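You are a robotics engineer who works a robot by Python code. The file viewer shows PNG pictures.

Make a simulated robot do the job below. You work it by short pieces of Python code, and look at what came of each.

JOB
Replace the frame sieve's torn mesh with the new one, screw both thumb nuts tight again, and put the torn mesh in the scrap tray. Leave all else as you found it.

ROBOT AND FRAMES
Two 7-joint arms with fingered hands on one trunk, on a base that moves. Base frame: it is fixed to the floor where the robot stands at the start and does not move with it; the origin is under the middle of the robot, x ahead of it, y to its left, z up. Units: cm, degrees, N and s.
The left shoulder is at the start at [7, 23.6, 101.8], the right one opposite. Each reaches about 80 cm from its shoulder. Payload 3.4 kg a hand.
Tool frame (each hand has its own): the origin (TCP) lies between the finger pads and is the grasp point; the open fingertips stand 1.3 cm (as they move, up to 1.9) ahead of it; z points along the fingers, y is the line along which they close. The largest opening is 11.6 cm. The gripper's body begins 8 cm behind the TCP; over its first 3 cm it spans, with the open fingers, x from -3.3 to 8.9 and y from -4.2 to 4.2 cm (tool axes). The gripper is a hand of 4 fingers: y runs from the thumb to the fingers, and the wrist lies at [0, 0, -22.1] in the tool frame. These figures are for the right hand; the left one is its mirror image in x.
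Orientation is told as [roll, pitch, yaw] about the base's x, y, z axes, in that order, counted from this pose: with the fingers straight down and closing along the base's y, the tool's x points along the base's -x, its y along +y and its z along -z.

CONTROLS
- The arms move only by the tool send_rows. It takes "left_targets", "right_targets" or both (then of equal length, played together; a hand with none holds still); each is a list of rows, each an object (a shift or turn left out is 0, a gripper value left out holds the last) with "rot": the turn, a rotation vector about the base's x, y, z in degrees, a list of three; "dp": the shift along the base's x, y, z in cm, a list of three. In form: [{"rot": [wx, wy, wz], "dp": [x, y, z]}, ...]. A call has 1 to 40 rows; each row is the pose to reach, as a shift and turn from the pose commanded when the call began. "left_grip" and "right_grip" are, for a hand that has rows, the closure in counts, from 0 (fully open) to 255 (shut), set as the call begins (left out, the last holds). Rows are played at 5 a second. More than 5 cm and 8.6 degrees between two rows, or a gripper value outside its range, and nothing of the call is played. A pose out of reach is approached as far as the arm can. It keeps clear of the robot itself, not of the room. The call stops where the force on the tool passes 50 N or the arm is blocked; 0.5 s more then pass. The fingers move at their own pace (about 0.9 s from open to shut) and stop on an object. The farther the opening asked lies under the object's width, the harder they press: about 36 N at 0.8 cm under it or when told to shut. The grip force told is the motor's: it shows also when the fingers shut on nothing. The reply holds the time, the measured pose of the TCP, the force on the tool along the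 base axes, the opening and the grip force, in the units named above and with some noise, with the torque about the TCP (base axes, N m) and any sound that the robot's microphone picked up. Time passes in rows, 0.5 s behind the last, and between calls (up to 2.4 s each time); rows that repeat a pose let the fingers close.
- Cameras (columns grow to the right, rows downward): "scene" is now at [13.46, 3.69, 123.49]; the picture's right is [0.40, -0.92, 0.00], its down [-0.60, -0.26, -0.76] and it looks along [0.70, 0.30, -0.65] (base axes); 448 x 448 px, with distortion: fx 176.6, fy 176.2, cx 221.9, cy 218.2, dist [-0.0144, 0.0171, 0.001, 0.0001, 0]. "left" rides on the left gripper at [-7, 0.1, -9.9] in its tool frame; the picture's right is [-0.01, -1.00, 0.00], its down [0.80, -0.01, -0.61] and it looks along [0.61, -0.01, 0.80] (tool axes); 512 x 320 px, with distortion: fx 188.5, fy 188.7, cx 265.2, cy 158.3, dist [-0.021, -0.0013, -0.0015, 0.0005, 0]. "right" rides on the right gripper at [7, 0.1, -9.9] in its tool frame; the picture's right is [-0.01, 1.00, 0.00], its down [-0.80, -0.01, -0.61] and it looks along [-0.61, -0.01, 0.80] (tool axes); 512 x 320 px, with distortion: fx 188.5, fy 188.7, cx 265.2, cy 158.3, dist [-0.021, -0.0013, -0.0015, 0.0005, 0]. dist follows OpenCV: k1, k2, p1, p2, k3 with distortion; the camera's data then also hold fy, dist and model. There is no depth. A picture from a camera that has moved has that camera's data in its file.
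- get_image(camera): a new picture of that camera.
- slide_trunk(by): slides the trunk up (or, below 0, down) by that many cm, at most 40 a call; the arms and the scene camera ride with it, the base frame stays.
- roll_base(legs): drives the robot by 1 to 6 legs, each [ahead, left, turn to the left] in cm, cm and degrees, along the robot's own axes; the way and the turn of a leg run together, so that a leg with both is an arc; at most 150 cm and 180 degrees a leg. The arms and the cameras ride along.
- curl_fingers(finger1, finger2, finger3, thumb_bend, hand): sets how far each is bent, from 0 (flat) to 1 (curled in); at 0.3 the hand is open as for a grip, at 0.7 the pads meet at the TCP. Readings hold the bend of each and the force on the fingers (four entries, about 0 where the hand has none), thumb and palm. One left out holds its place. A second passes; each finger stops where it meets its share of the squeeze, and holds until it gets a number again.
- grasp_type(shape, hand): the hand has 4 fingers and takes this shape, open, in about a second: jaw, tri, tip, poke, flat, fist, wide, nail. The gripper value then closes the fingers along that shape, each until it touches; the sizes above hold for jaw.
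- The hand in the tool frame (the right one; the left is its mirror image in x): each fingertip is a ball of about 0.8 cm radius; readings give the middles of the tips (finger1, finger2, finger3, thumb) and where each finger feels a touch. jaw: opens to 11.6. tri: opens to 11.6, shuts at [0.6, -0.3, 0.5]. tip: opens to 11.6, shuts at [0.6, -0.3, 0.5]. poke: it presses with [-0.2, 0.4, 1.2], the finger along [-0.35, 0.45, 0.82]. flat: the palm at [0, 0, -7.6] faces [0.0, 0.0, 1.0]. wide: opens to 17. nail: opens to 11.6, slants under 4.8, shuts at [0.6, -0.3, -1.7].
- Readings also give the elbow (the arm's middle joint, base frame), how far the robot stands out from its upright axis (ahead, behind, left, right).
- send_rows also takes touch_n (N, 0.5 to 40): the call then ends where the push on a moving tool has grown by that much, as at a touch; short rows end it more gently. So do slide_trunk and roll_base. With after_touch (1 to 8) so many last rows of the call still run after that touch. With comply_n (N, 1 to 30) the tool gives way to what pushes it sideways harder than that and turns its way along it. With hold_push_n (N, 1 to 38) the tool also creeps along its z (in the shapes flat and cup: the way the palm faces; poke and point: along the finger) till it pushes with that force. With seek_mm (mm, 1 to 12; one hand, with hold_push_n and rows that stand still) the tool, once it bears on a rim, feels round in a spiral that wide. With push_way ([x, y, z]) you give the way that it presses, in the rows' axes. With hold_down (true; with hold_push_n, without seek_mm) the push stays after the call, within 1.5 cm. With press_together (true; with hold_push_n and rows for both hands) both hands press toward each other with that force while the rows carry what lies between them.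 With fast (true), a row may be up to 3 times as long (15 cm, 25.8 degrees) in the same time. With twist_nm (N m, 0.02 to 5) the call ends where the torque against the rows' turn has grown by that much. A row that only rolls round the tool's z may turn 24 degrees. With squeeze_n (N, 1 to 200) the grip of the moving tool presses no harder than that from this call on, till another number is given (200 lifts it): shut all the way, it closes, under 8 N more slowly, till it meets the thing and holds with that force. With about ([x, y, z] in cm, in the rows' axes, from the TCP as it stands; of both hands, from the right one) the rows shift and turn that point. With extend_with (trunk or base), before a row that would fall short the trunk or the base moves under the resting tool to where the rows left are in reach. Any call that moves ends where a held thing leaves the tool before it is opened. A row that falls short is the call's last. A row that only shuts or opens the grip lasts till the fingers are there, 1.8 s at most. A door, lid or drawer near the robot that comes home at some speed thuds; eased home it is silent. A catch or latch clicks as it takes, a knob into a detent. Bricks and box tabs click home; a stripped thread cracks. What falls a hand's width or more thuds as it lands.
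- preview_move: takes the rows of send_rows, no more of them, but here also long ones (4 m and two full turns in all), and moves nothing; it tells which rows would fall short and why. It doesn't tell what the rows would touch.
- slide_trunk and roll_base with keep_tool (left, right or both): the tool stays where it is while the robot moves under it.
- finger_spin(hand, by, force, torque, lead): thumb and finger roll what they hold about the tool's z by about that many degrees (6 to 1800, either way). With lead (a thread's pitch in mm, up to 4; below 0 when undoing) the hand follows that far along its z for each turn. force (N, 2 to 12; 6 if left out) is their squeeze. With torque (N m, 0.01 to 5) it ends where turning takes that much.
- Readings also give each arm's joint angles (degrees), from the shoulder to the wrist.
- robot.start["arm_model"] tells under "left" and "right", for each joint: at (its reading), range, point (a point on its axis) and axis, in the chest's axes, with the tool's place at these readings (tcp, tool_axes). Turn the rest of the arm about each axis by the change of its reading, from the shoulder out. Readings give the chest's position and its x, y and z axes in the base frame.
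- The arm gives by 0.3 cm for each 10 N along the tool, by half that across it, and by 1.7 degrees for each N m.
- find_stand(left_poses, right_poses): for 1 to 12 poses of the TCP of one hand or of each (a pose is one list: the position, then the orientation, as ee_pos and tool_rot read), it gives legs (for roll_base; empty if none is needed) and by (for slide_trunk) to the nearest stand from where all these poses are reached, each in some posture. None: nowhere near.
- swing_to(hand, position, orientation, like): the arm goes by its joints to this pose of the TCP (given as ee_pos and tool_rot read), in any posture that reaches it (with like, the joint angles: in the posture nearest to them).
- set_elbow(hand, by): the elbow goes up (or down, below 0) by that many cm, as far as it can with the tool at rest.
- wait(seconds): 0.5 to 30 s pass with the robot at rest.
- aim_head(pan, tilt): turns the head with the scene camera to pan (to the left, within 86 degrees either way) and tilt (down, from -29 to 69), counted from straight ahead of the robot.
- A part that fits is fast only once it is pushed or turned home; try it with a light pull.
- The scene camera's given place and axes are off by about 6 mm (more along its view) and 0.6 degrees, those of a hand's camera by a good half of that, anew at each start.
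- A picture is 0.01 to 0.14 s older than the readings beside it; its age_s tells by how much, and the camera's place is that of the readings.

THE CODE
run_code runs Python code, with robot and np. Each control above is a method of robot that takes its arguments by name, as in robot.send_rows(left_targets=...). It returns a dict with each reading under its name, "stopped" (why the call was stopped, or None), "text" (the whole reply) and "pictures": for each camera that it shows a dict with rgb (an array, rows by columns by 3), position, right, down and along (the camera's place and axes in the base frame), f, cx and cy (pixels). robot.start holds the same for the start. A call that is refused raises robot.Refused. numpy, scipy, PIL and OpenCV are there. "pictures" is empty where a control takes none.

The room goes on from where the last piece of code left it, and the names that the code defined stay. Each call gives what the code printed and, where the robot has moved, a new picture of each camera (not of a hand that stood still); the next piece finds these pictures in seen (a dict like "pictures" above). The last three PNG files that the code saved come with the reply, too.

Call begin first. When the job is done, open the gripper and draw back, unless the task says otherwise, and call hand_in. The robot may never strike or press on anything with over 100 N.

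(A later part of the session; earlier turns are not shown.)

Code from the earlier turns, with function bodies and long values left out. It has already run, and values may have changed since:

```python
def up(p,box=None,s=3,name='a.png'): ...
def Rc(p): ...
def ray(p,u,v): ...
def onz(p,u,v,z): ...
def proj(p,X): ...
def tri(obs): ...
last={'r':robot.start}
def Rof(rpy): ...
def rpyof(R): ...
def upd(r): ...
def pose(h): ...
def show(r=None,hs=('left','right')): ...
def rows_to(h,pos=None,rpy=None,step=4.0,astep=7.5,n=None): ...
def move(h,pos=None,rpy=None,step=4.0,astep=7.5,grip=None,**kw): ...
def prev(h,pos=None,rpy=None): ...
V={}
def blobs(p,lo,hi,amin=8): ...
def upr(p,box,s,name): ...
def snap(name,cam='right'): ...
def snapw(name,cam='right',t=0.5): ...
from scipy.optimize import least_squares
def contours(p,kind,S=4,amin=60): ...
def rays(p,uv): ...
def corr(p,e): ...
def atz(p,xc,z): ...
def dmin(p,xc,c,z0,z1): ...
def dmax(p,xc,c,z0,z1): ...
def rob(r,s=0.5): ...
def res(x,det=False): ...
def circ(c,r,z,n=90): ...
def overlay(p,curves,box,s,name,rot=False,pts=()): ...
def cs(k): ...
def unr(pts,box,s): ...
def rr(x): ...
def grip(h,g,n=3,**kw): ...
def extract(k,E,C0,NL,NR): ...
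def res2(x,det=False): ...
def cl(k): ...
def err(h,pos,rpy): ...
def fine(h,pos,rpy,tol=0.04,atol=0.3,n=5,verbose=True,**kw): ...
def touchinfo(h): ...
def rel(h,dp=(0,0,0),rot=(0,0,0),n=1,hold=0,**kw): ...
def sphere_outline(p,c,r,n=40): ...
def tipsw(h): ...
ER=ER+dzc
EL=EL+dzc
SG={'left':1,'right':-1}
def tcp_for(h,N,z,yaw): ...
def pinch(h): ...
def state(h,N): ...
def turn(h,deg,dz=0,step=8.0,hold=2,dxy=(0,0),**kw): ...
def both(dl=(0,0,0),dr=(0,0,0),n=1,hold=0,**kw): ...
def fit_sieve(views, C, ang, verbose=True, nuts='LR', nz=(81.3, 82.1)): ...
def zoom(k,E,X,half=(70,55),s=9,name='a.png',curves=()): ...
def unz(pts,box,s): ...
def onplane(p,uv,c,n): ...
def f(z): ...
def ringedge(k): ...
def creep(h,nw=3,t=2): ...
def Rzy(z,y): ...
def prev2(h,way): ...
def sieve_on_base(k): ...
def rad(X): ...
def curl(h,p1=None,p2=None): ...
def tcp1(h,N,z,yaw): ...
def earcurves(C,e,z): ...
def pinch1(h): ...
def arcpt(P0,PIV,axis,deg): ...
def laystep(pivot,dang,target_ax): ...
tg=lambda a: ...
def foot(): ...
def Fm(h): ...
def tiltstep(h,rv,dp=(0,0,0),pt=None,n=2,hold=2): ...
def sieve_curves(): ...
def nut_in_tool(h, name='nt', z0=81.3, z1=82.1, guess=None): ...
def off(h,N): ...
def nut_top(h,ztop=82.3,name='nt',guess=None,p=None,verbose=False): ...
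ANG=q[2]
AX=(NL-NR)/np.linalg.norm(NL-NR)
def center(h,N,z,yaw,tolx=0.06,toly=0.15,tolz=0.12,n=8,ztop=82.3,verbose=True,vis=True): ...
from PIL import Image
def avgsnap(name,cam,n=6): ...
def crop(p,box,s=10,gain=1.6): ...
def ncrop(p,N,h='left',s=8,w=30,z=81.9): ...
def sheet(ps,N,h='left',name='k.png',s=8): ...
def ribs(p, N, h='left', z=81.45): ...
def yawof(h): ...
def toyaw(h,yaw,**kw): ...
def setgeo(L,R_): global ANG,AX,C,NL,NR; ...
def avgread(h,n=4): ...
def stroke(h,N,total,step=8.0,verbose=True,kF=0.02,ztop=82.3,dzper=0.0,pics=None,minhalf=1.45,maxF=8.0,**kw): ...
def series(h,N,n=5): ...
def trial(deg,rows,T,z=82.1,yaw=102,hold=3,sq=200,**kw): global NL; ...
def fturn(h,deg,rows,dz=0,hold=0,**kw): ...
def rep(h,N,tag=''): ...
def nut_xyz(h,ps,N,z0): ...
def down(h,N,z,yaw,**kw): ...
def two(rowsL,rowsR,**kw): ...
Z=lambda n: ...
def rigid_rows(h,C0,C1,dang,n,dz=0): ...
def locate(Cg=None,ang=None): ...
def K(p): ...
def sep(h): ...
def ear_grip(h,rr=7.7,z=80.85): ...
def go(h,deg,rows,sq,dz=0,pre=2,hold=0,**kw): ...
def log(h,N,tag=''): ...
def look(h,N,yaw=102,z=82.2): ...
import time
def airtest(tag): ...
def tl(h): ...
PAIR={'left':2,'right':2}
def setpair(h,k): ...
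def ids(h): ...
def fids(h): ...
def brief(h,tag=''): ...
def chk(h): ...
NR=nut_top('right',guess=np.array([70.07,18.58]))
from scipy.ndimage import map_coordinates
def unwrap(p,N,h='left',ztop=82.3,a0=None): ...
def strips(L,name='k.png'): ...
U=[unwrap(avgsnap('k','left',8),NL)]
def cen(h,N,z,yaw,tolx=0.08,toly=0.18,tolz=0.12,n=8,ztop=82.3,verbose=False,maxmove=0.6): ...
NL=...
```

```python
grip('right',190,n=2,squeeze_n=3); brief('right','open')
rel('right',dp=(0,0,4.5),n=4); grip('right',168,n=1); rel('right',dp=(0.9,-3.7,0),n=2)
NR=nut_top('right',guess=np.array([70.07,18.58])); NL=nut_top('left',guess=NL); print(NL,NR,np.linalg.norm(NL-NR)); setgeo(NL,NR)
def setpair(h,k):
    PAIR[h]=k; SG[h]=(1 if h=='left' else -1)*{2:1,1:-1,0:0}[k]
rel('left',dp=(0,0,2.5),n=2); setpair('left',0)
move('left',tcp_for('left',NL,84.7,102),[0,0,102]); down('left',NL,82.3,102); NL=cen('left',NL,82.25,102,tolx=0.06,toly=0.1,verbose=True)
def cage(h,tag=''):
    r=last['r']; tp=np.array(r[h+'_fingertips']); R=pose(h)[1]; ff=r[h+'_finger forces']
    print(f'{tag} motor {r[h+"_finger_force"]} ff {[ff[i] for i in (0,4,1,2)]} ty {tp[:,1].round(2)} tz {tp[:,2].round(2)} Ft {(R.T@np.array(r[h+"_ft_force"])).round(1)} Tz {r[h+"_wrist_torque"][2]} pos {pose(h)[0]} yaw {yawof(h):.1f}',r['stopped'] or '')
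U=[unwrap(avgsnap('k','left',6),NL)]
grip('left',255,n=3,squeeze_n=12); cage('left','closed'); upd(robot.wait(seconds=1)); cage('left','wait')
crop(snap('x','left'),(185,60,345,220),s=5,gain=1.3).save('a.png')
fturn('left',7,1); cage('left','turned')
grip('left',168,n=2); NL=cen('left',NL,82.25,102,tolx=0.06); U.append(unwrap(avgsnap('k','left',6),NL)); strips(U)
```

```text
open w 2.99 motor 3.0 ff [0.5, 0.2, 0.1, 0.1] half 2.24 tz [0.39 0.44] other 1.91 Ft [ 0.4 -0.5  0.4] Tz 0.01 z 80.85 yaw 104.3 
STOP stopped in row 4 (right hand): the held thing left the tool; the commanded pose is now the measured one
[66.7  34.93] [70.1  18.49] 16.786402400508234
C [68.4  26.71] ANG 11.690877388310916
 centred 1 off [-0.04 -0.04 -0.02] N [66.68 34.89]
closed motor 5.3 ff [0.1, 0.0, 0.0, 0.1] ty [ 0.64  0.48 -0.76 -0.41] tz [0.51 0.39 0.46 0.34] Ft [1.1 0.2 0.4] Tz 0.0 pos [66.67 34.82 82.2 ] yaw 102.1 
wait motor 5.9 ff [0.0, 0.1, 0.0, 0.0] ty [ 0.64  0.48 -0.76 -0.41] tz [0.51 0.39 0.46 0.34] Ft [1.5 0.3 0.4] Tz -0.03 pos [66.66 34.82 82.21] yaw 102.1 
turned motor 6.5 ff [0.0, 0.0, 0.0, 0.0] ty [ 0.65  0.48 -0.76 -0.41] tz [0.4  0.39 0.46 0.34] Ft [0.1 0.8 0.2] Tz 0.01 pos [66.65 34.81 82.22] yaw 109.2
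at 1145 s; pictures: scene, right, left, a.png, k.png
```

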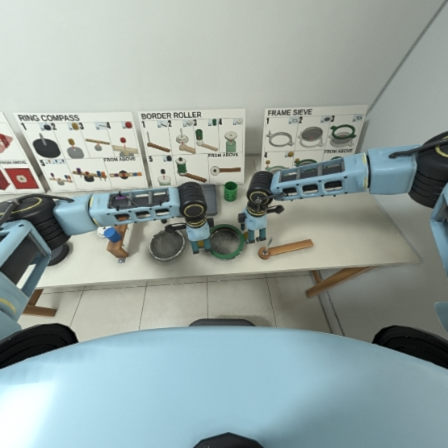

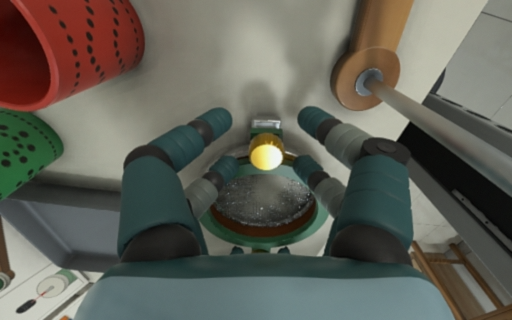

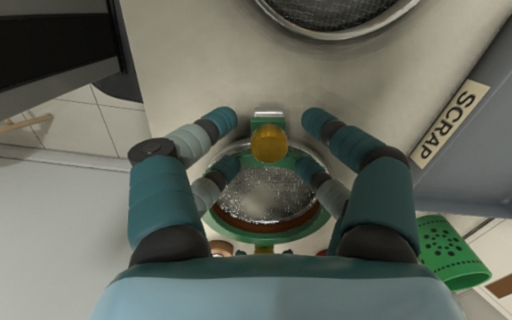

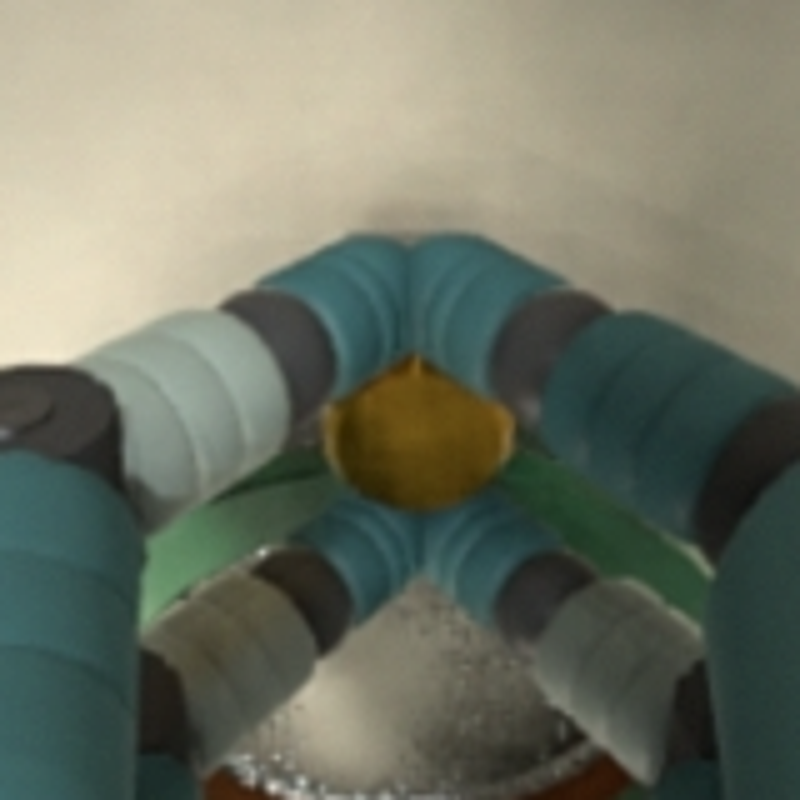

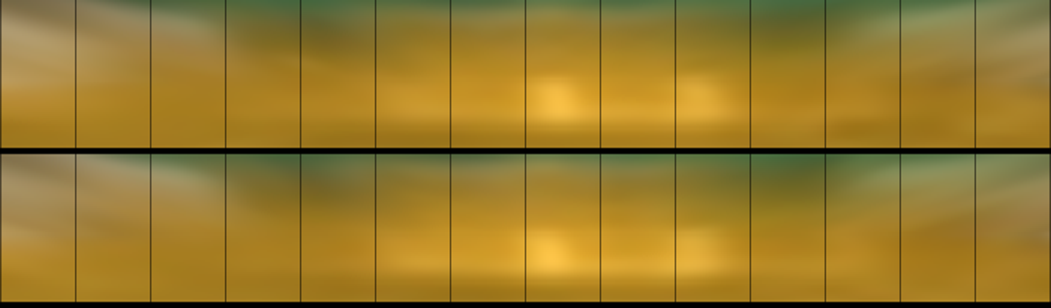

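```python
rel('left',dp=(0,0,2),n=2); setpair('left',1)
move('left',tcp_for('left',NL,84.3,102),[0,0,102]); toyaw('left',42); down('left',NL,82.4,42)
NL=cen('left',NL,82.35,42,tolx=0.07,verbose=True); pa=snapw('a','left')
grip('left',214,n=2,squeeze_n=5); brief('left','closed'); upd(robot.wait(seconds=0.5)); brief('left','wait')
for k in range(4):
    fturn('left',45,6); brief('left','turned'); n_=nut_top('left',guess=pinch('left')[:2]); print('     ',n_,off('left',n_))
    if abs(off('left',n_)[0])>0.6: break
grip('left',168,n=2); pb=snapw('b','left')
print(nut_top('left',p=pa,guess=NL),nut_top('left',p=pb,guess=NL),nut_xyz('left',[pa,pb],NL,82.3),nut_top('right',guess=NR),NR)
```

```text
centred 0 off [-0.01 -0.13  0.11] N [66.93 34.87]
closed w 2.03 motor 5.5 ff [3.7, 4.5, 0.0, 0.0] half 1.84 tz [0.4  0.45] other 1.15 Ft [-0.3 -0.6  0.9] Tz 0.02 z 82.42 yaw 42.1 
wait w 1.89 motor 2.2 ff [2.6, 3.4, 0.1, 0.0] half 1.73 tz [0.45 0.43] other 1.10 Ft [-0.7 -0.6  0.3] Tz 0.02 z 82.44 yaw 42.2 
turned w 1.89 motor 0.9 ff [1.6, 1.4, 0.0, 0.0] half 1.77 tz [0.48 0.43] other 1.51 Ft [-0.4 -0.2  0. ] Tz -0.02 z 82.44 yaw 86.7 
      [66.77 35.01] [-0.22  0.12]
turned w 1.7 motor 0.6 ff [1.1, 1.0, 0.1, 0.0] half 1.75 tz [0.49 0.57] other 1.51 Ft [-0.7  0.6  0.7] Tz 0.0 z 82.48 yaw 131.9 
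      [66.75 35.03] [-0.19  0.07]
turned w 1.69 motor 0.3 ff [0.8, 1.4, 0.0, 0.0] half 1.75 tz [0.49 0.57] other 1.51 Ft [ 0.5 -0.3 -0. ] Tz -0.02 z 82.30 yaw 176.7 
      [66.3  35.05] [-0.57 -0.09]
turned w 1.87 motor 0.1 ff [0.0, 0.0, 0.0, 0.1] half 1.86 tz [0.44 0.46] other 1.68 Ft [-0.3 -0.1 -0.6] Tz 0.0 z 82.26 yaw 209.3 stopped in row 6 (left hand): the held thing left the tool; the commanded pose is now the measured one
      [65.8 34.7] [-1.12 -0.21]
[66.93 34.87] [65.8 34.7] [66.37 34.71 81.47] [70.23 18.32] [70.09 18.54]
at 1161 s; pictures: scene, left
```

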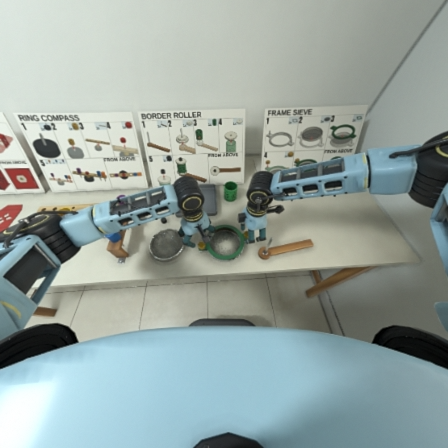

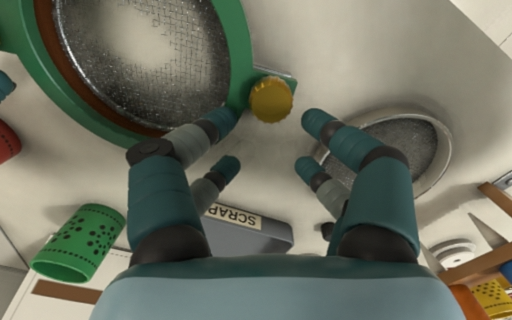

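```python
NL=np.array([65.8,34.7]); rel('left',dp=(0,0,0.3),n=1)
E=[]
for yaw in (205,165,125,85,45):
    toyaw('left',yaw); NL=cen('left',NL,82.55,yaw,tolx=0.15,n=4,maxmove=0.9)
    p=snapw('a','left'); n_=nut_top('left',p=p,guess=NL); E.append((yawof('left'),n_,p)); print(yaw,n_)
A=[];b=[]
for yw,n_,p in E:
    Rm=Rof([0,0,yw])[:2,:2]; A.append(np.c_[np.eye(2),Rm]); b.append(n_)
s=np.linalg.lstsq(np.vstack(A),np.concatenate(b),rcond=None); print(s[0],np.vstack(A)@s[0]-np.concatenate(b))
print(nut_xyz('left',[e[2] for e in E],NL,82.3), nut_top('right',guess=NR))
```

```text
205 [65.77 34.65]
165 [65.87 34.85]
125 [65.94 34.71]
85 [65.97 34.77]
45 [66.1  34.68]
[65.93 34.65 -0.11 -0.08] [ 0.02  0.03 -0.03 -0.09 -0.01  0.08  0.05 -0.02 -0.04 -0.01]
[65.97 34.68 82.12] [70.17 18.38]
at 1173 s; pictures: scene, left
```

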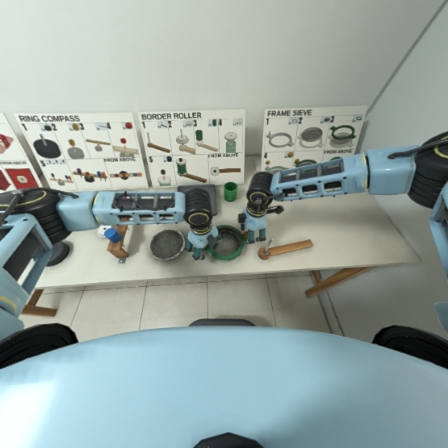

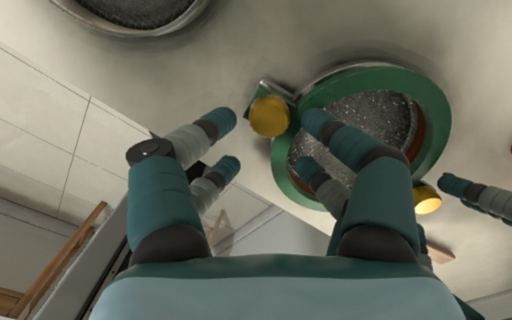

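```python
ZE={'left':82.12,'right':82.12}   # effective top for the visual fit
RISE={'left':0.0,'right':0.0}
TURN={'left':220,'right':0}
def ringC(p,h,Cg,zr=0.0):
    q=corr(p,EL if h=='left' else ER); g=np.vstack(contours(p,'green'))[::3]; xc=rays(q,g); c=np.array(Cg,float)
    for gate in (0.6,0.3,0.15):
        P=atz(q,xc,80.7+zr)-c; ear=np.abs(P@np.array([AX[1],-AX[0]]))<2.2
        do=dmin(q,xc,c,80.48+zr,80.78+zr)-6.88; di=dmax(q,xc,c,80.48+zr,80.78+zr)-5.62
        so=xc[(np.abs(do)<gate)&~ear]; si=xc[np.abs(di)<gate]
        s=least_squares(lambda c:np.r_[dmin(q,so,c,80.48+zr,80.78+zr)-6.88,dmax(q,si,c,80.48+zr,80.78+zr)-5.62],c,loss='soft_l1',f_scale=0.05); c=s.x
    return c
def rise(h,N,n=3):
    p=avgsnap('k',h,n); zt=ZE[h]+RISE[h]; s=1 if h=='left' else -1
    n0=nut_top(h,zt,p=p,guess=N); n1=nut_top(h,zt+0.3,p=p,guess=N); c=ringC(p,h,n0-s*8.345*AX)
    d0=np.linalg.norm(n0-c); d1=np.linalg.norm(n1-c); z=zt+0.3*(8.345-d0)/(d1-d0)
    return z-ZE[h],n0,c
def nutstroke(h,N,sgn,span=100,mid=None,g=214,sq=5,rows=12,zoff=0.0,pitch=0.0,verbose=True):
    mid=(90+ANG) if mid is None else mid; zt=ZE[h]+RISE[h]; z=82.35+RISE[h]+zoff; y0=mid-sgn*span/2
    toyaw(h,y0); N=cen(h,N,z,y0,tolx=0.08,ztop=zt,n=6)
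    grip(h,g,n=2,squeeze_n=sq); f0=[last['r'][h+'_finger forces'][i] for i in fids(h)]
    r=fturn(h,sgn*span,rows,dz=sgn*span/360*pitch); f1=[r[h+'_finger forces'][i] for i in fids(h)]; st=r['stopped']; tz=r[h+'_wrist_torque'][2]; done=yawof(h)-y0; Fz=r[h+'_ft_force'][2]
    n_=nut_top(h,zt,guess=N); o=off(h,n_) if n_ is not None else None
    grip(h,168,n=1); TURN[h]+=done
    n_=nut_top(h,zt,guess=N if n_ is None else n_); N=N if n_ is None else n_
    toyaw(h,mid); dz,N,c=rise(h,N)
    if verbose: print(f'turn {TURN[h]:.0f} ff {f0}->{f1} off {o} Tz {tz} Fz {Fz} rise {dz:.2f} N {N} C {c}',st or '')
    return N,dz,o,c
NL=np.array([65.95,34.67]); NR=np.array([70.17,18.38]); setgeo(NL,NR); NL=np.array([65.95,34.67])
toyaw('left',104); print(rise('left',NL))
LOG=[]
for k in range(5):
    NL,dz,o,c=nutstroke('left',NL,+1); LOG.append((TURN['left'],dz))
    if o is None or abs(o[0])>0.7: break
```

```text
C [68.06 26.52] ANG 14.523468822166166
(np.float64(0.33583262211098486), array([65.95, 34.61]), array([68.09, 26.76]))
turn 320 ff [4.6, 4.5]->[4.0, 4.0] off [ 0.12 -0.04] Tz -0.03 Fz -0.8 rise 0.33 N [66.12 34.77] C [68.17 26.89] 
turn 420 ff [2.3, 2.1]->[2.4, 3.3] off [-0.24 -0.13] Tz -0.03 Fz 0.1 rise 0.40 N [65.84 34.87] C [68.08 27.09] 
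turn 520 ff [2.5, 2.1]->[2.5, 3.0] off [ 0.2  -0.26] Tz -0.03 Fz 0.3 rise 0.37 N [65.83 34.65] C [68.11 26.87] 
turn 620 ff [4.1, 3.8]->[4.5, 3.7] off [ 0.1  -0.09] Tz -0.01 Fz -0.5 rise 0.44 N [66.07 34.5 ] C [68.3  26.74] 
turn 721 ff [3.5, 4.1]->[3.1, 2.2] off [ 0.03 -0.11] Tz -0.06 Fz 1.8 rise 0.46 N [65.8  34.58] C [68.05 26.85]
at 1224 s; pictures: scene, left
```

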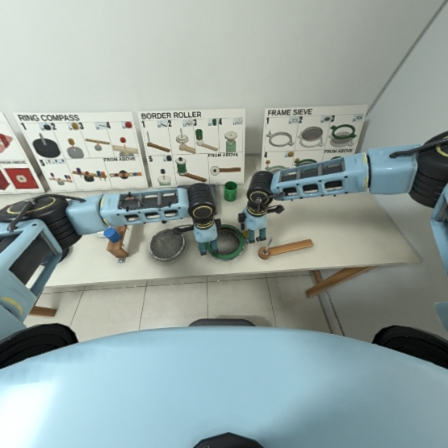

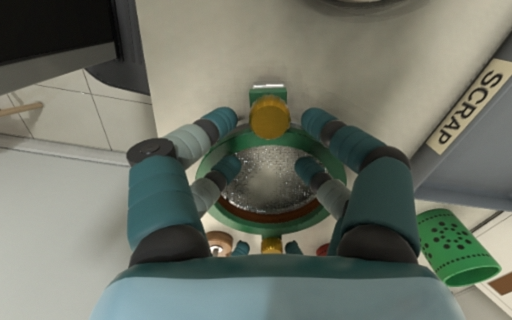

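```python
BASE={'left':0.28}
t0=time.time()
for k in range(10):
    NL,dz,o,c=nutstroke('left',NL,+1,pitch=0.1); LOG.append((TURN['left'],dz))
    RISE['left']=float(np.clip(np.mean([l[1] for l in LOG[-3:]])-BASE['left'],0,1.5))
    if o is None or abs(o[0])>0.7 or time.time()-t0>400: break
print(time.time()-t0)
crop(V['k'],(205,60,335,190),s=6,gain=1.4).save('a.png')
```

```text
turn 821 ff [4.6, 4.2]->[4.3, 4.7] off [-0.04 -0.07] Tz -0.08 Fz 0.3 rise 0.46 N [65.82 34.28] C [68.23 26.59] 
turn 921 ff [4.7, 4.4]->[2.9, 3.3] off [-0.15 -0.05] Tz -0.04 Fz -0.1 rise 0.51 N [65.88 34.32] C [68.28 26.54] 
turn 1022 ff [4.0, 4.5]->[4.0, 4.6] off [0.1  0.04] Tz -0.01 Fz 0.1 rise 0.53 N [65.96 34.4 ] C [68.3  26.61] 
turn 1121 ff [4.7, 4.3]->[3.5, 3.0] off [0.27 0.02] Tz -0.01 Fz 1.0 rise 0.54 N [66.25 34.23] C [68.55 26.42] 
turn 1221 ff [4.0, 4.9]->[5.0, 4.3] off [-0.13 -0.28] Tz -0.02 Fz 1.9 rise 0.60 N [66.16 34.42] C [68.44 26.63] 
turn 1321 ff [4.7, 5.0]->[4.5, 4.6] off [-0.12 -0.11] Tz -0.02 Fz -0.7 rise 0.64 N [66.04 34.53] C [68.37 26.75] 
turn 1421 ff [4.2, 5.1]->[3.9, 4.2] off [-0.11 -0.04] Tz -0.03 Fz 0.3 rise 0.65 N [66.09 34.44] C [68.51 26.67] 
turn 1522 ff [4.1, 3.4]->[4.2, 3.9] off [ 0.18 -0.19] Tz -0.05 Fz 1.1 rise 0.64 N [66.21 34.27] C [68.64 26.48] 
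turn 1622 ff [4.8, 4.8]->[4.7, 4.8] off [-0.01  0.1 ] Tz 0.0 Fz 0.2 rise 0.73 N [66.36 34.2 ] C [68.77 26.45] 
turn 1722 ff [4.5, 4.2]->[3.9, 3.9] off [-0.23 -0.17] Tz 0.02 Fz -0.2 rise 0.72 N [66.23 34.23] C [68.67 26.46] 
162.50875568389893
at 1325 s; pictures: scene, left, a.png
```

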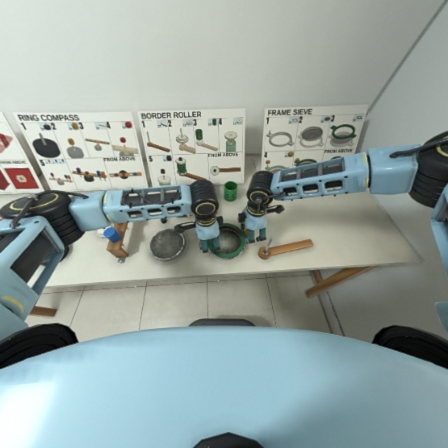

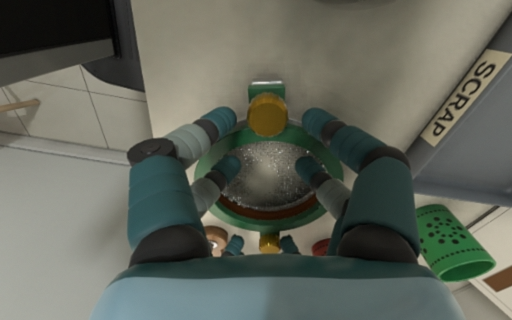

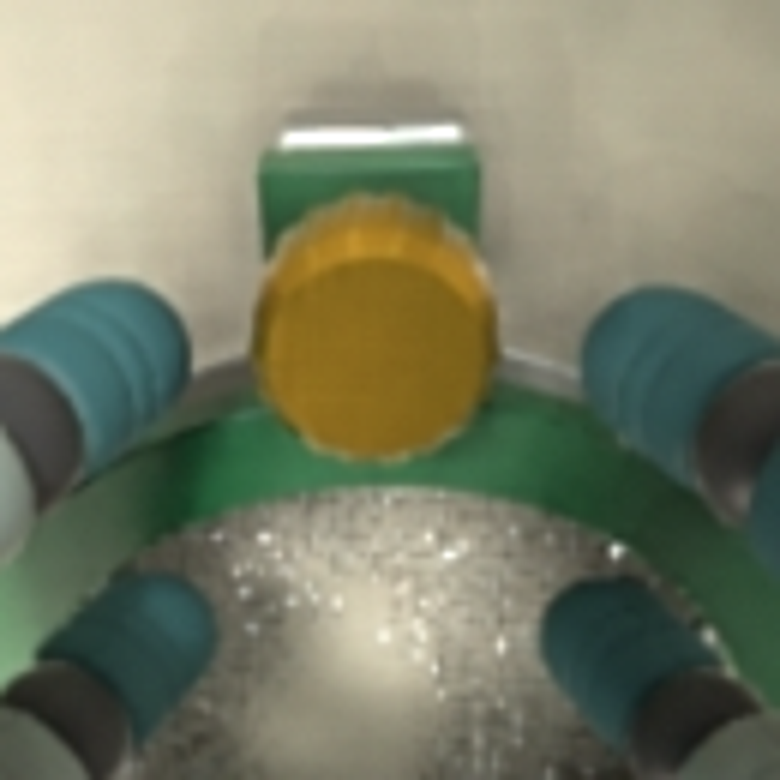

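```python
def nutstroke(h,N,sgn,span=100,mid=None,g=214,sq=5,rows=12,zoff=0.0,pitch=0.1,verbose=True,pull=0.0,dxy=(0,0)):
    mid=(90+ANG) if mid is None else mid; zt=ZE[h]+RISE[h]; z=82.35+RISE[h]+zoff; y0=mid-sgn*span/2
    toyaw(h,y0); N=cen(h,N,z,y0,tolx=0.08,ztop=zt,n=6)
    grip(h,g,n=2,squeeze_n=sq); f0=[last['r'][h+'_finger forces'][i] for i in fids(h)]
    r=turn(h,sgn*span,dz=sgn*span/360*pitch,step=span/rows+1e-6,hold=0,dxy=dxy); f1=[r[h+'_finger forces'][i] for i in fids(h)]; st=r['stopped']; tz=r[h+'_wrist_torque'][2]; done=yawof(h)-y0; Fz=r[h+'_ft_force'][2]
    TURN[h]+=done
    n_=nut_top(h,zt,guess=N); o=off(h,n_) if n_ is not None else None; N=N if n_ is None else n_
    ptxt=''
    if pull and o is not None and abs(o[0])<0.45:
        d0=rise(h,N,2)[0]; z0=pose(h)[0][2]; r=rel(h,dp=(0,0,pull),n=2,hold=2); d1=rise(h,N,2)[0]; up_=pose(h)[0][2]-z0
        ptxt=f' pull {up_:.2f}: {d0:.2f}->{d1:.2f} Fz {(r.get(h+"_mean force") or r[h+"_ft_force"])[2]}'
        if d1-d0>0.6*pull: print(f'turn {TURN[h]:.0f} OFF',ptxt,[r[h+'_finger forces'][i] for i in fids(h)]); return N,None,o,None
        rel(h,dp=(0,0,-pull),n=2)
    grip(h,168,n=1)
    n_=nut_top(h,zt,guess=N); N=N if n_ is None else n_
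    toyaw(h,mid); dz,N,c=rise(h,N)
    if verbose: print(f'turn {TURN[h]:.0f} ff {f0}->{f1} off {o} Tz {tz} Fz {Fz} rise {dz:.2f} N {N} C {c}',ptxt,st or '')
    return N,dz,o,c
ANG=17.0; AX=np.array([-np.sin(np.radians(ANG)),np.cos(np.radians(ANG))])
t0=time.time()
for k in range(10):
    NL,dz,o,c=nutstroke('left',NL,+1,pull=0.5)
    if dz is None: break
    LOG.append((TURN['left'],dz))
    RISE['left']=float(np.clip(np.mean([l[1] for l in LOG[-3:]])-BASE['left'],0,1.5))
    if o is None or abs(o[0])>0.7 or time.time()-t0>400: break
crop(V['k'],(205,60,335,190),s=6,gain=1.4).save('a.png')
```

```text
turn 1822 OFF  pull 0.43: 0.82->1.37 Fz -0.3 [2.5, 2.5]
at 1333 s; pictures: scene, left, a.png
```

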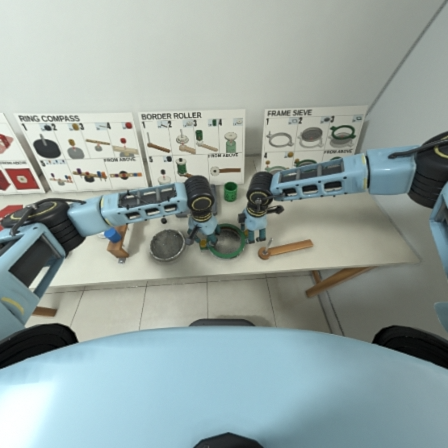

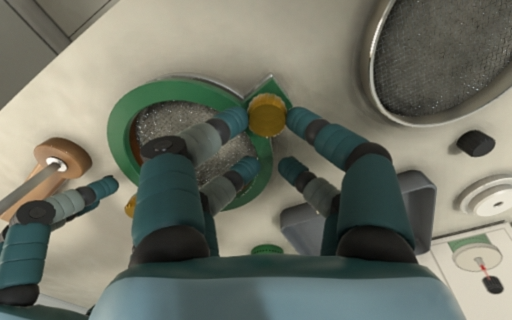

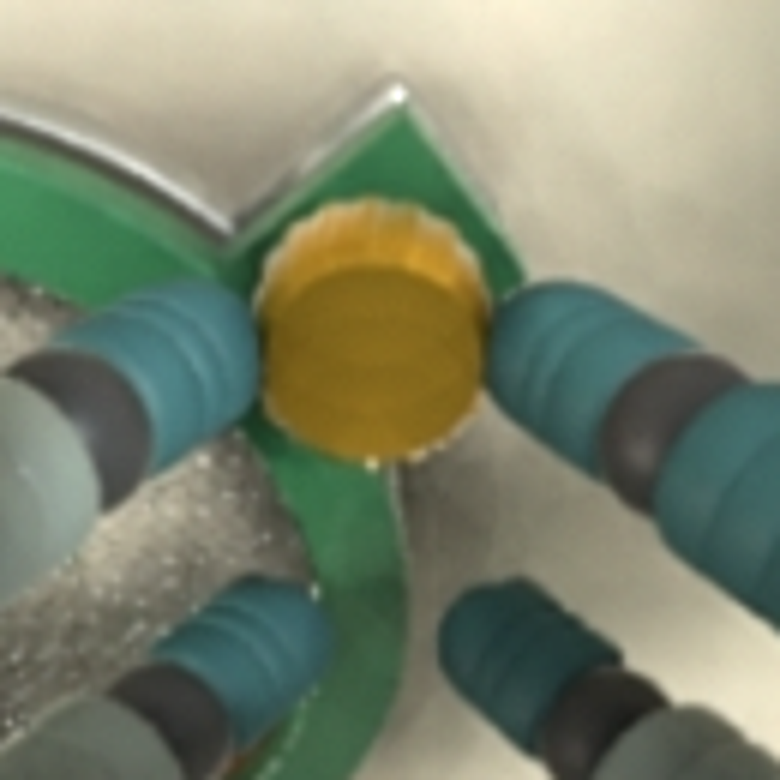

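```python
print(pose('left')[0]); brief('left','hold')
r=rel('left',dp=(0,0,1.0),n=2,hold=1); brief('left','up1'); pu=snap('u1','left')
r=rel('left',dp=(0,0,1.5),n=2,hold=1); brief('left','up2'); chk('left')
SPOT={'left':np.array([73.5,38.5])}
z=pose('left')[0][2]
move('left',tcp_for('left',SPOT['left'],z,115),[0,0,115],step=1.5,astep=5); brief('left','over'); chk('left')
p=snapw('u2','left'); crop(p,(165,30,365,230),s=4,gain=1.3).save('a.png'); crop(pu,(205,60,335,190),s=6,gain=1.4).save('b.png')
```

```text
[68.02 33.39 83.26]
hold w 1.71 motor 1.3 ff [2.5, 2.5, 0.0, 0.0] half 1.90 tz [0.52 0.45] other 1.41 Ft [-0.7  0.9  0.6] Tz 0.0 z 83.26 yaw 157.0 
up1 w 1.93 motor 3.1 ff [3.4, 3.4, 0.0, 0.0] half 1.90 tz [0.52 0.45] other 1.29 Ft [0.6 0.6 0.6] Tz 0.02 z 84.17 yaw 157.0 
up2 w 1.77 motor 1.0 ff [2.0, 2.0, 0.0, 0.1] half 1.90 tz [0.52 0.45] other 1.56 Ft [ 0.  -0.2  0.6] Tz 0.01 z 85.68 yaw 157.0 
over w 1.84 motor 2.9 ff [4.6, 4.6, 0.0, 0.0] half 1.86 tz [0.52 0.49] other 1.40 Ft [-0.6  0.7  0.4] Tz 0.03 z 85.64 yaw 115.1
at 1338 s; pictures: scene, left, a.png, b.png
```

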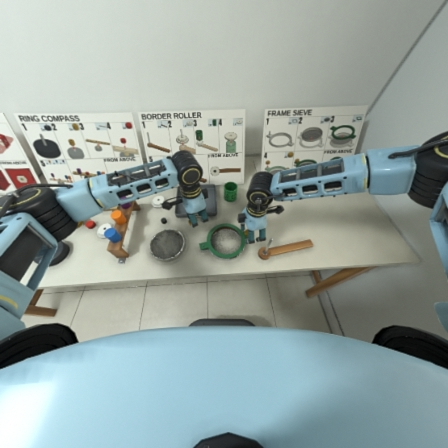

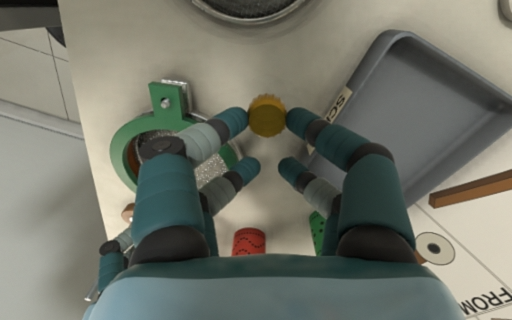

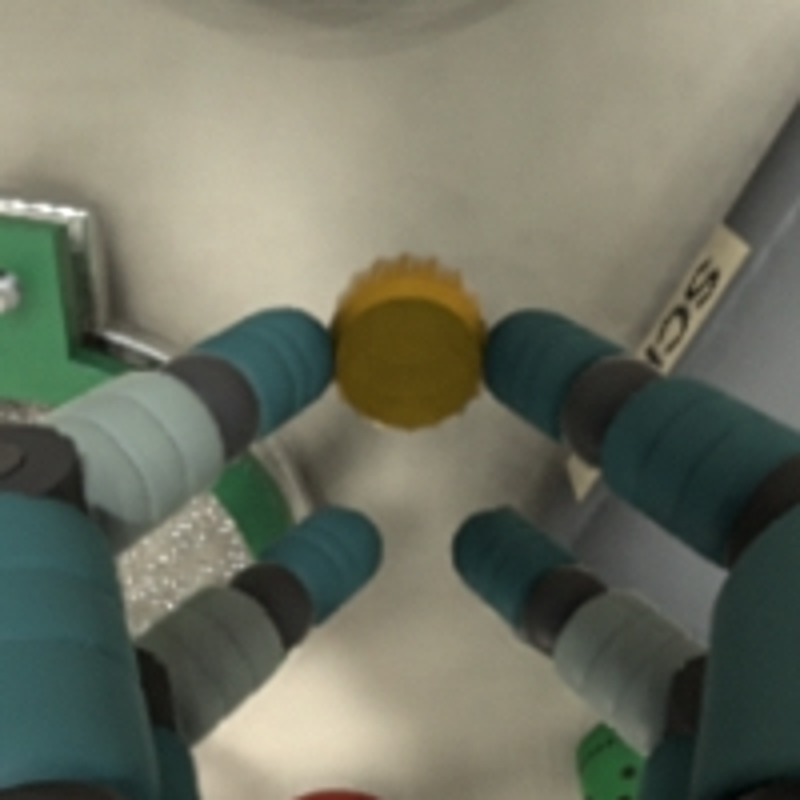

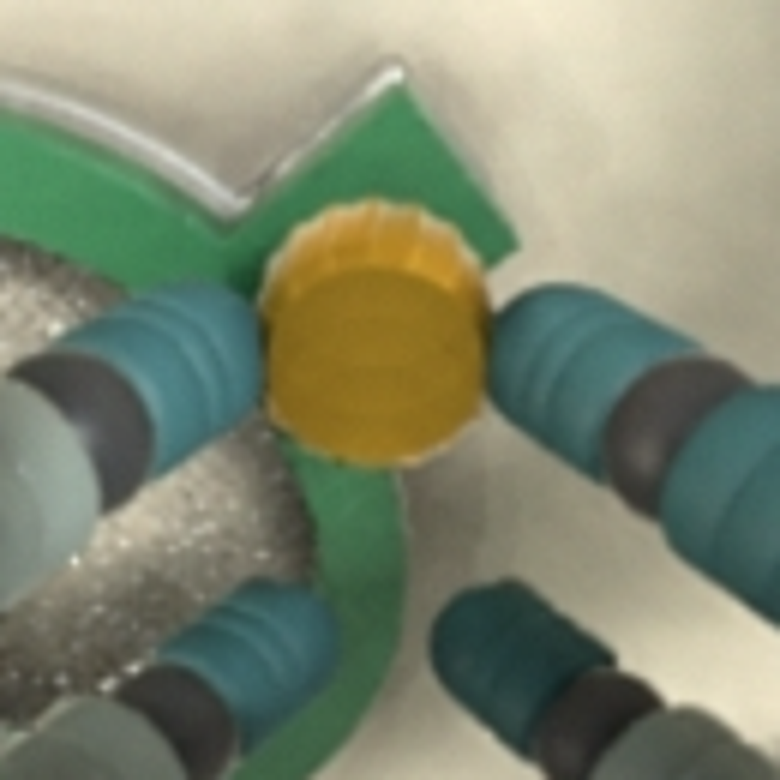

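```python
r=move('left',tcp_for('left',SPOT['left'],80.1,115),[0,0,115],step=1.0,touch_n=4); brief('left','low')
r=move('left',tcp_for('left',SPOT['left'],79.45,115),[0,0,115],step=0.22); brief('left','down')
upd(robot.wait(seconds=0.5)); print(last['r']['left_mean force'])
grip('left',185,n=2); brief('left','open')
NUTPOS={'left':nut_top('left',79.32,guess=SPOT['left'])}; print(NUTPOS)
crop(snap('u3','left'),(205,60,335,190),s=6,gain=1.4).save('b.png')
r=rel('left',dp=(0,0,5),n=4); print(nut_top('left',79.32,guess=SPOT['left']))
```

```text
low w 1.91 motor 3.9 ff [5.3, 5.2, 0.0, 0.0] half 1.84 tz [0.49 0.4 ] other 1.03 Ft [ 0.1 -0.4 -0. ] Tz -0.01 z 80.08 yaw 114.7 
down w 1.89 motor 3.8 ff [3.4, 3.2, 0.0, 0.0] half 1.86 tz [0.52 0.55] other 1.46 Ft [ 1.   0.5 -0.8] Tz -0.01 z 79.63 yaw 115.2 
[-0.1, 0.14, 0.77]
open w 3.27 motor 0.1 ff [0.0, 0.1, 0.0, 0.0] half 2.42 tz [0.48 0.35] other 2.46 Ft [ 0.1 -0.5 -0.1] Tz 0.03 z 79.61 yaw 115.3 
{'left': array([73.45, 38.53])}
[73.37 38.53]
at 1345 s; pictures: scene, left, b.png
```

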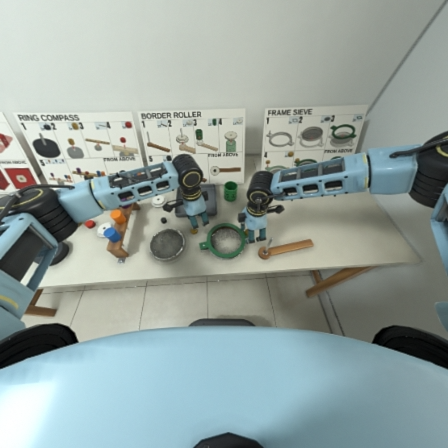

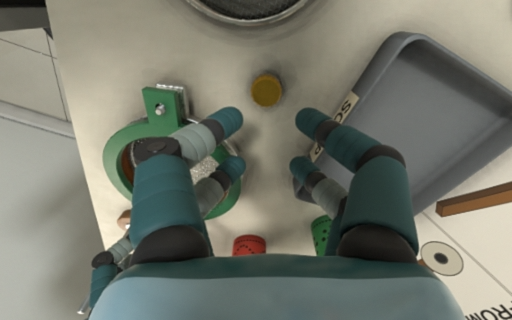

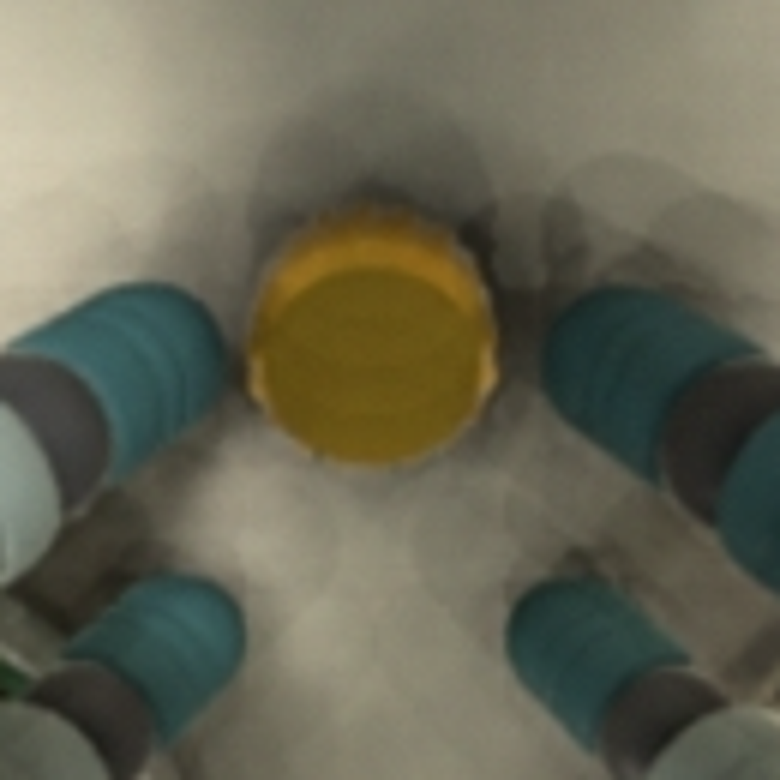

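```python
setpair('left',2); grip('left',168,n=1)
NLg=np.array([66.2,34.3])
move('left',tcp_for('left',NLg,85,107),[0,0,107]); pl=avgsnap('l1','left',6); pr=avgsnap('r1','right',4)
NR=nut_top('right',p=pr,guess=np.array([70.9,18.4])); cR=ringC(pr,'right',[68.67,26.46]); cL=ringC(pl,'left',[68.67,26.46]); print(NR,cR,cL,np.linalg.norm(NR-cR))
crop(pl,(215,90,315,190),s=8,gain=1.4).save('a.png')
move('left',tcp_for('left',NLg,83.5,50)+[-1.5,-1.5,0],[0,0,50]); pl2=avgsnap('l2','left',6); crop(pl2,(205,80,335,210),s=7,gain=1.4).save('b.png')
```

```text
[71.03 18.05] [68.63 25.96] [68.65 26.43] 8.273641034184985
at 1350 s; pictures: scene, left, a.png, b.png
```

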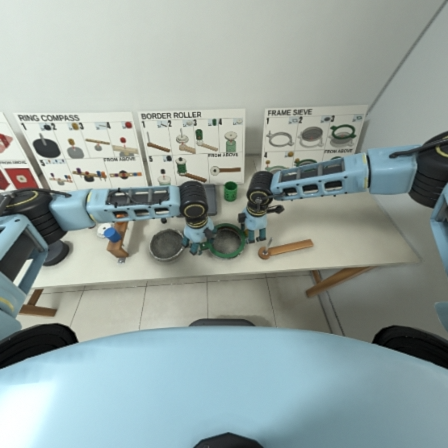

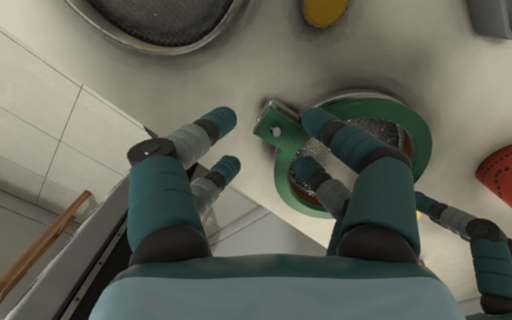

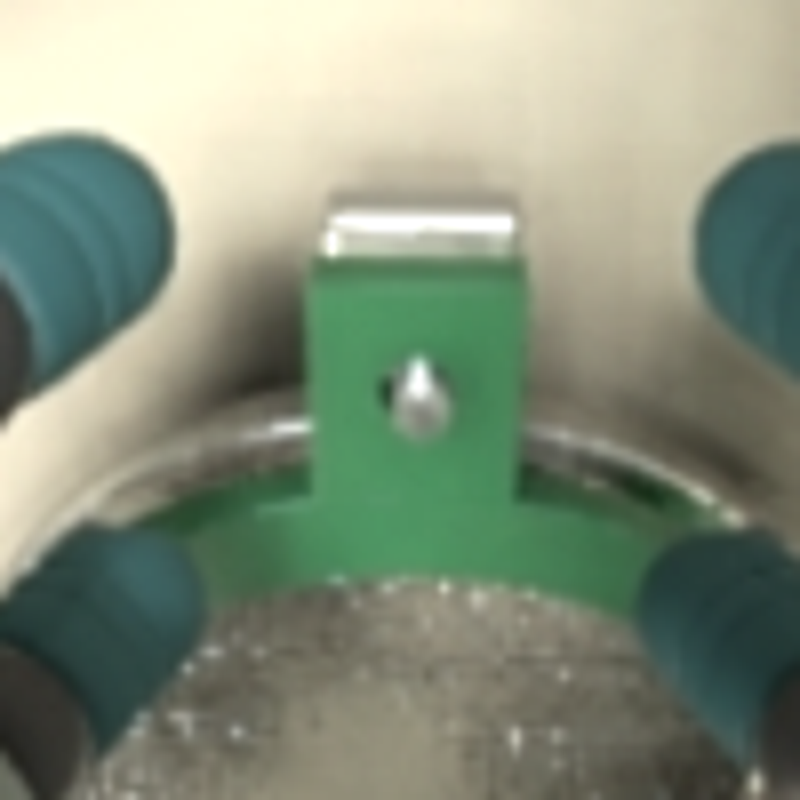

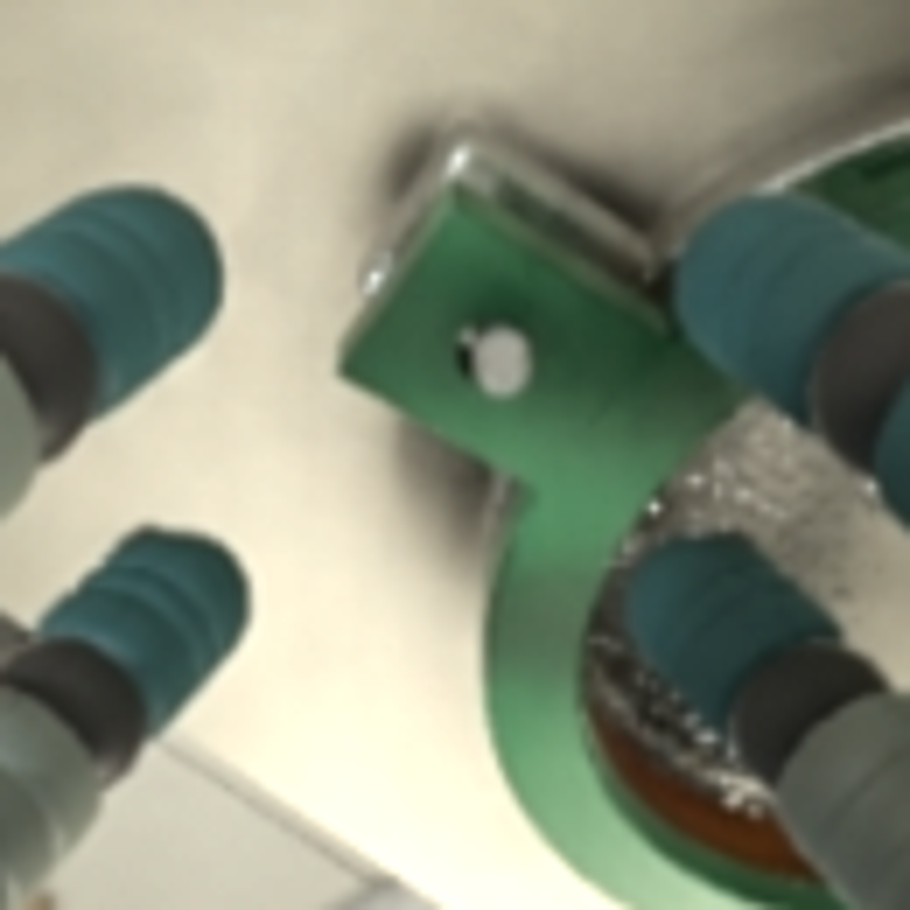

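```python
SL=np.array([66.3,34.2]); NR=np.array([70.99,18.2]); setgeo(SL,NR)
move('left',tcp_for('left',SL,85,107),[0,0,107])
setpair('right',1); grip('right',168,n=1)
move('right',tcp_for('right',NR,85,100),[0,0,100]); NR=nut_top('right',82.12,guess=NR); print(NR)
down('right',NR,82.4,100); NR=cen('right',NR,82.35,100,ztop=82.12,verbose=True)
print(rise('right',NR))
U=[unwrap(avgsnap('k','right',6),NR,'right',82.12)]
for k in range(2):
    grip('right',214,n=2,squeeze_n=5); brief('right','closed')
    fturn('right',7,1); brief('right','turned')
    grip('right',168,n=1); NR=cen('right',NR,82.35,100,ztop=82.12); d,n_,c=rise('right',NR); print(d,n_,c,np.degrees(np.arctan2(*(n_-c)*[1,-1])))
    U.append(unwrap(avgsnap('k','right',6),NR,'right',82.12))
strips([u*0.7 for u in U])
```

```text
C [68.64 26.2 ] ANG 16.337180015327608
[70.93 18.18]
 centred 4 off [-0.05  0.04  0.07] N [71.06 18.26]
(np.float64(-0.02585924034291054), array([71.09, 18.28]), array([68.68, 26.29]))
closed w 1.79 motor 2.5 ff [3.3, 3.9, 0.1, 0.1] half 1.62 tz [0.36 0.38] other 1.21 Ft [-0.7 -0.8  0.5] Tz 0.0 z 82.41 yaw 99.8 
turned w 1.96 motor 1.0 ff [0.7, 1.4, 0.1, 0.0] half 1.77 tz [0.38 0.39] other 1.72 Ft [-0.1 -0.3 -0.4] Tz -0.01 z 82.29 yaw 106.5 
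0.04735738347163476 [70.99 18.34] [68.62 26.31] 16.566668420899365
closed w 2.02 motor 4.5 ff [3.5, 3.8, 0.1, 0.0] half 1.90 tz [0.45 0.4 ] other 1.11 Ft [-0.6  0.5 -0.1] Tz 0.01 z 82.38 yaw 100.1 
turned w 1.94 motor 1.4 ff [2.7, 3.9, 0.0, 0.0] half 1.90 tz [0.59 0.47] other 1.20 Ft [ 0.9 -0.9 -2.6] Tz -0.04 z 82.38 yaw 106.8 
0.12797260150237832 [70.9  18.34] [68.54 26.26] 16.583708081453423
at 1369 s; pictures: scene, right, left, k.png
```

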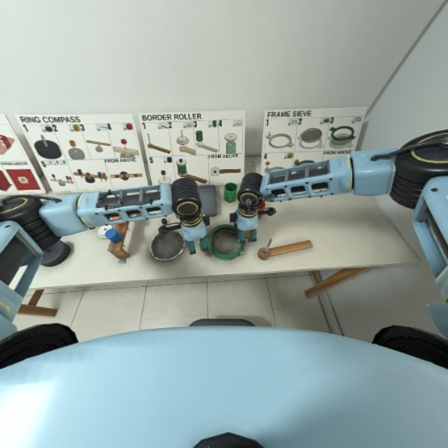

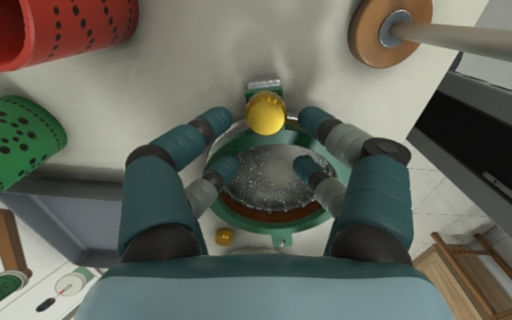

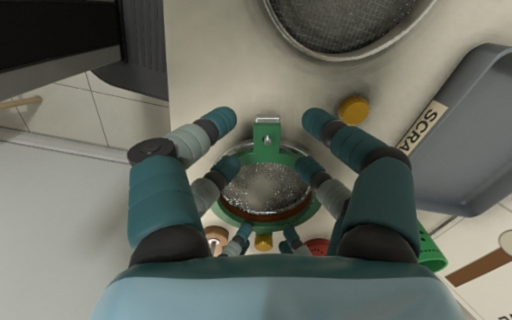

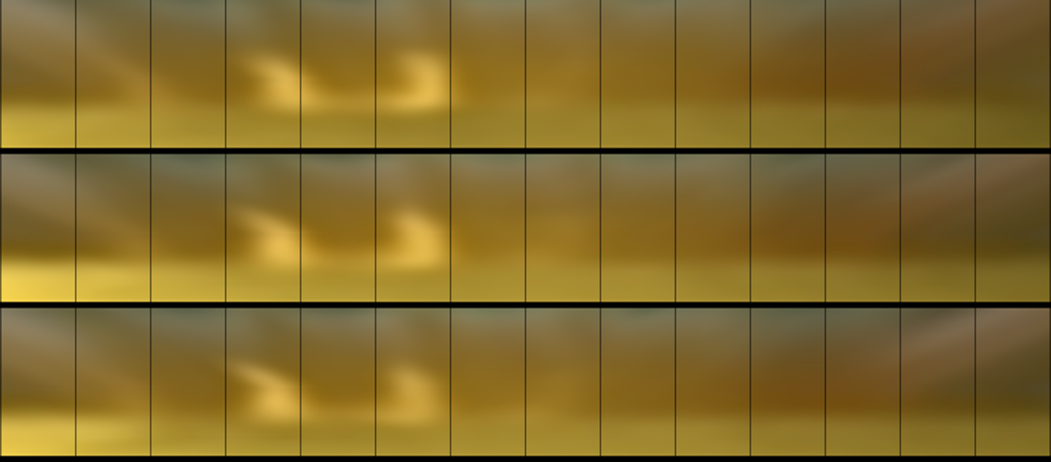

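```python
rel('right',dp=(0,0,3),n=2); setpair('right',2); setpair('left',2)
NR=np.array([70.92,18.35]); C=np.array([68.56,26.3]); ANG=16.5; AX=np.array([-np.sin(np.radians(ANG)),np.cos(np.radians(ANG))])
grip('left',178,n=1,squeeze_n=8)
y=90+ANG; N=C+8.3*AX
move('left',tcp_for('left',N,83.5,y),[0,0,y]); down('left',N,80.8,y); fine('left',tcp_for('left',N,80.8,y),[0,0,y],tol=0.12,atol=0.7,n=4,verbose=False); brief('left','open')
crop(snap('x','left'),(205,100,335,230),s=6,gain=1.4).save('a.png')
grip('left',255,n=4,squeeze_n=12); brief('left','closed'); print(last['r'].get('left_touch'))
C1=np.array([68.2,28.5]); dang=-4
r=upd(robot.send_rows(left_targets=rigid_rows('left',C,C1,dang,6))); brief('left','dragged')
pr=avgsnap('r1','right',3); NR=nut_top('right',82.12,p=pr,guess=np.array([70.0,20.35])); c=ringC(pr,'right',C1); print(NR,c)
```

```text
open w 3.52 motor 0.1 ff [0.0, 0.0, 0.1, 0.0] half 2.48 tz [0.54 0.42] other 2.55 Ft [-0.1  0.3  0.5] Tz -0.02 z 80.81 yaw 106.5 
closed w 0.8 motor 12.0 ff [0.0, 0.0, 10.3, 10.4] half 1.73 tz [0.39 0.43] other 0.54 Ft [-0.7 -0.   0.4] Tz 0.0 z 80.77 yaw 106.5 
[None, [1.86, 1.06, 0.43], [1.82, -1.36, 0.42], None]
dragged w 0.09 motor 0.0 ff [0.1, 0.0, 0.1, 0.0] half 0.78 tz [0.24 0.23] other 0.44 Ft [0.3 0.9 0.8] Tz 0.02 z 80.86 yaw 102.5 
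None [68.65 28.4 ]
at 1382 s; pictures: scene, right, left, a.png
```

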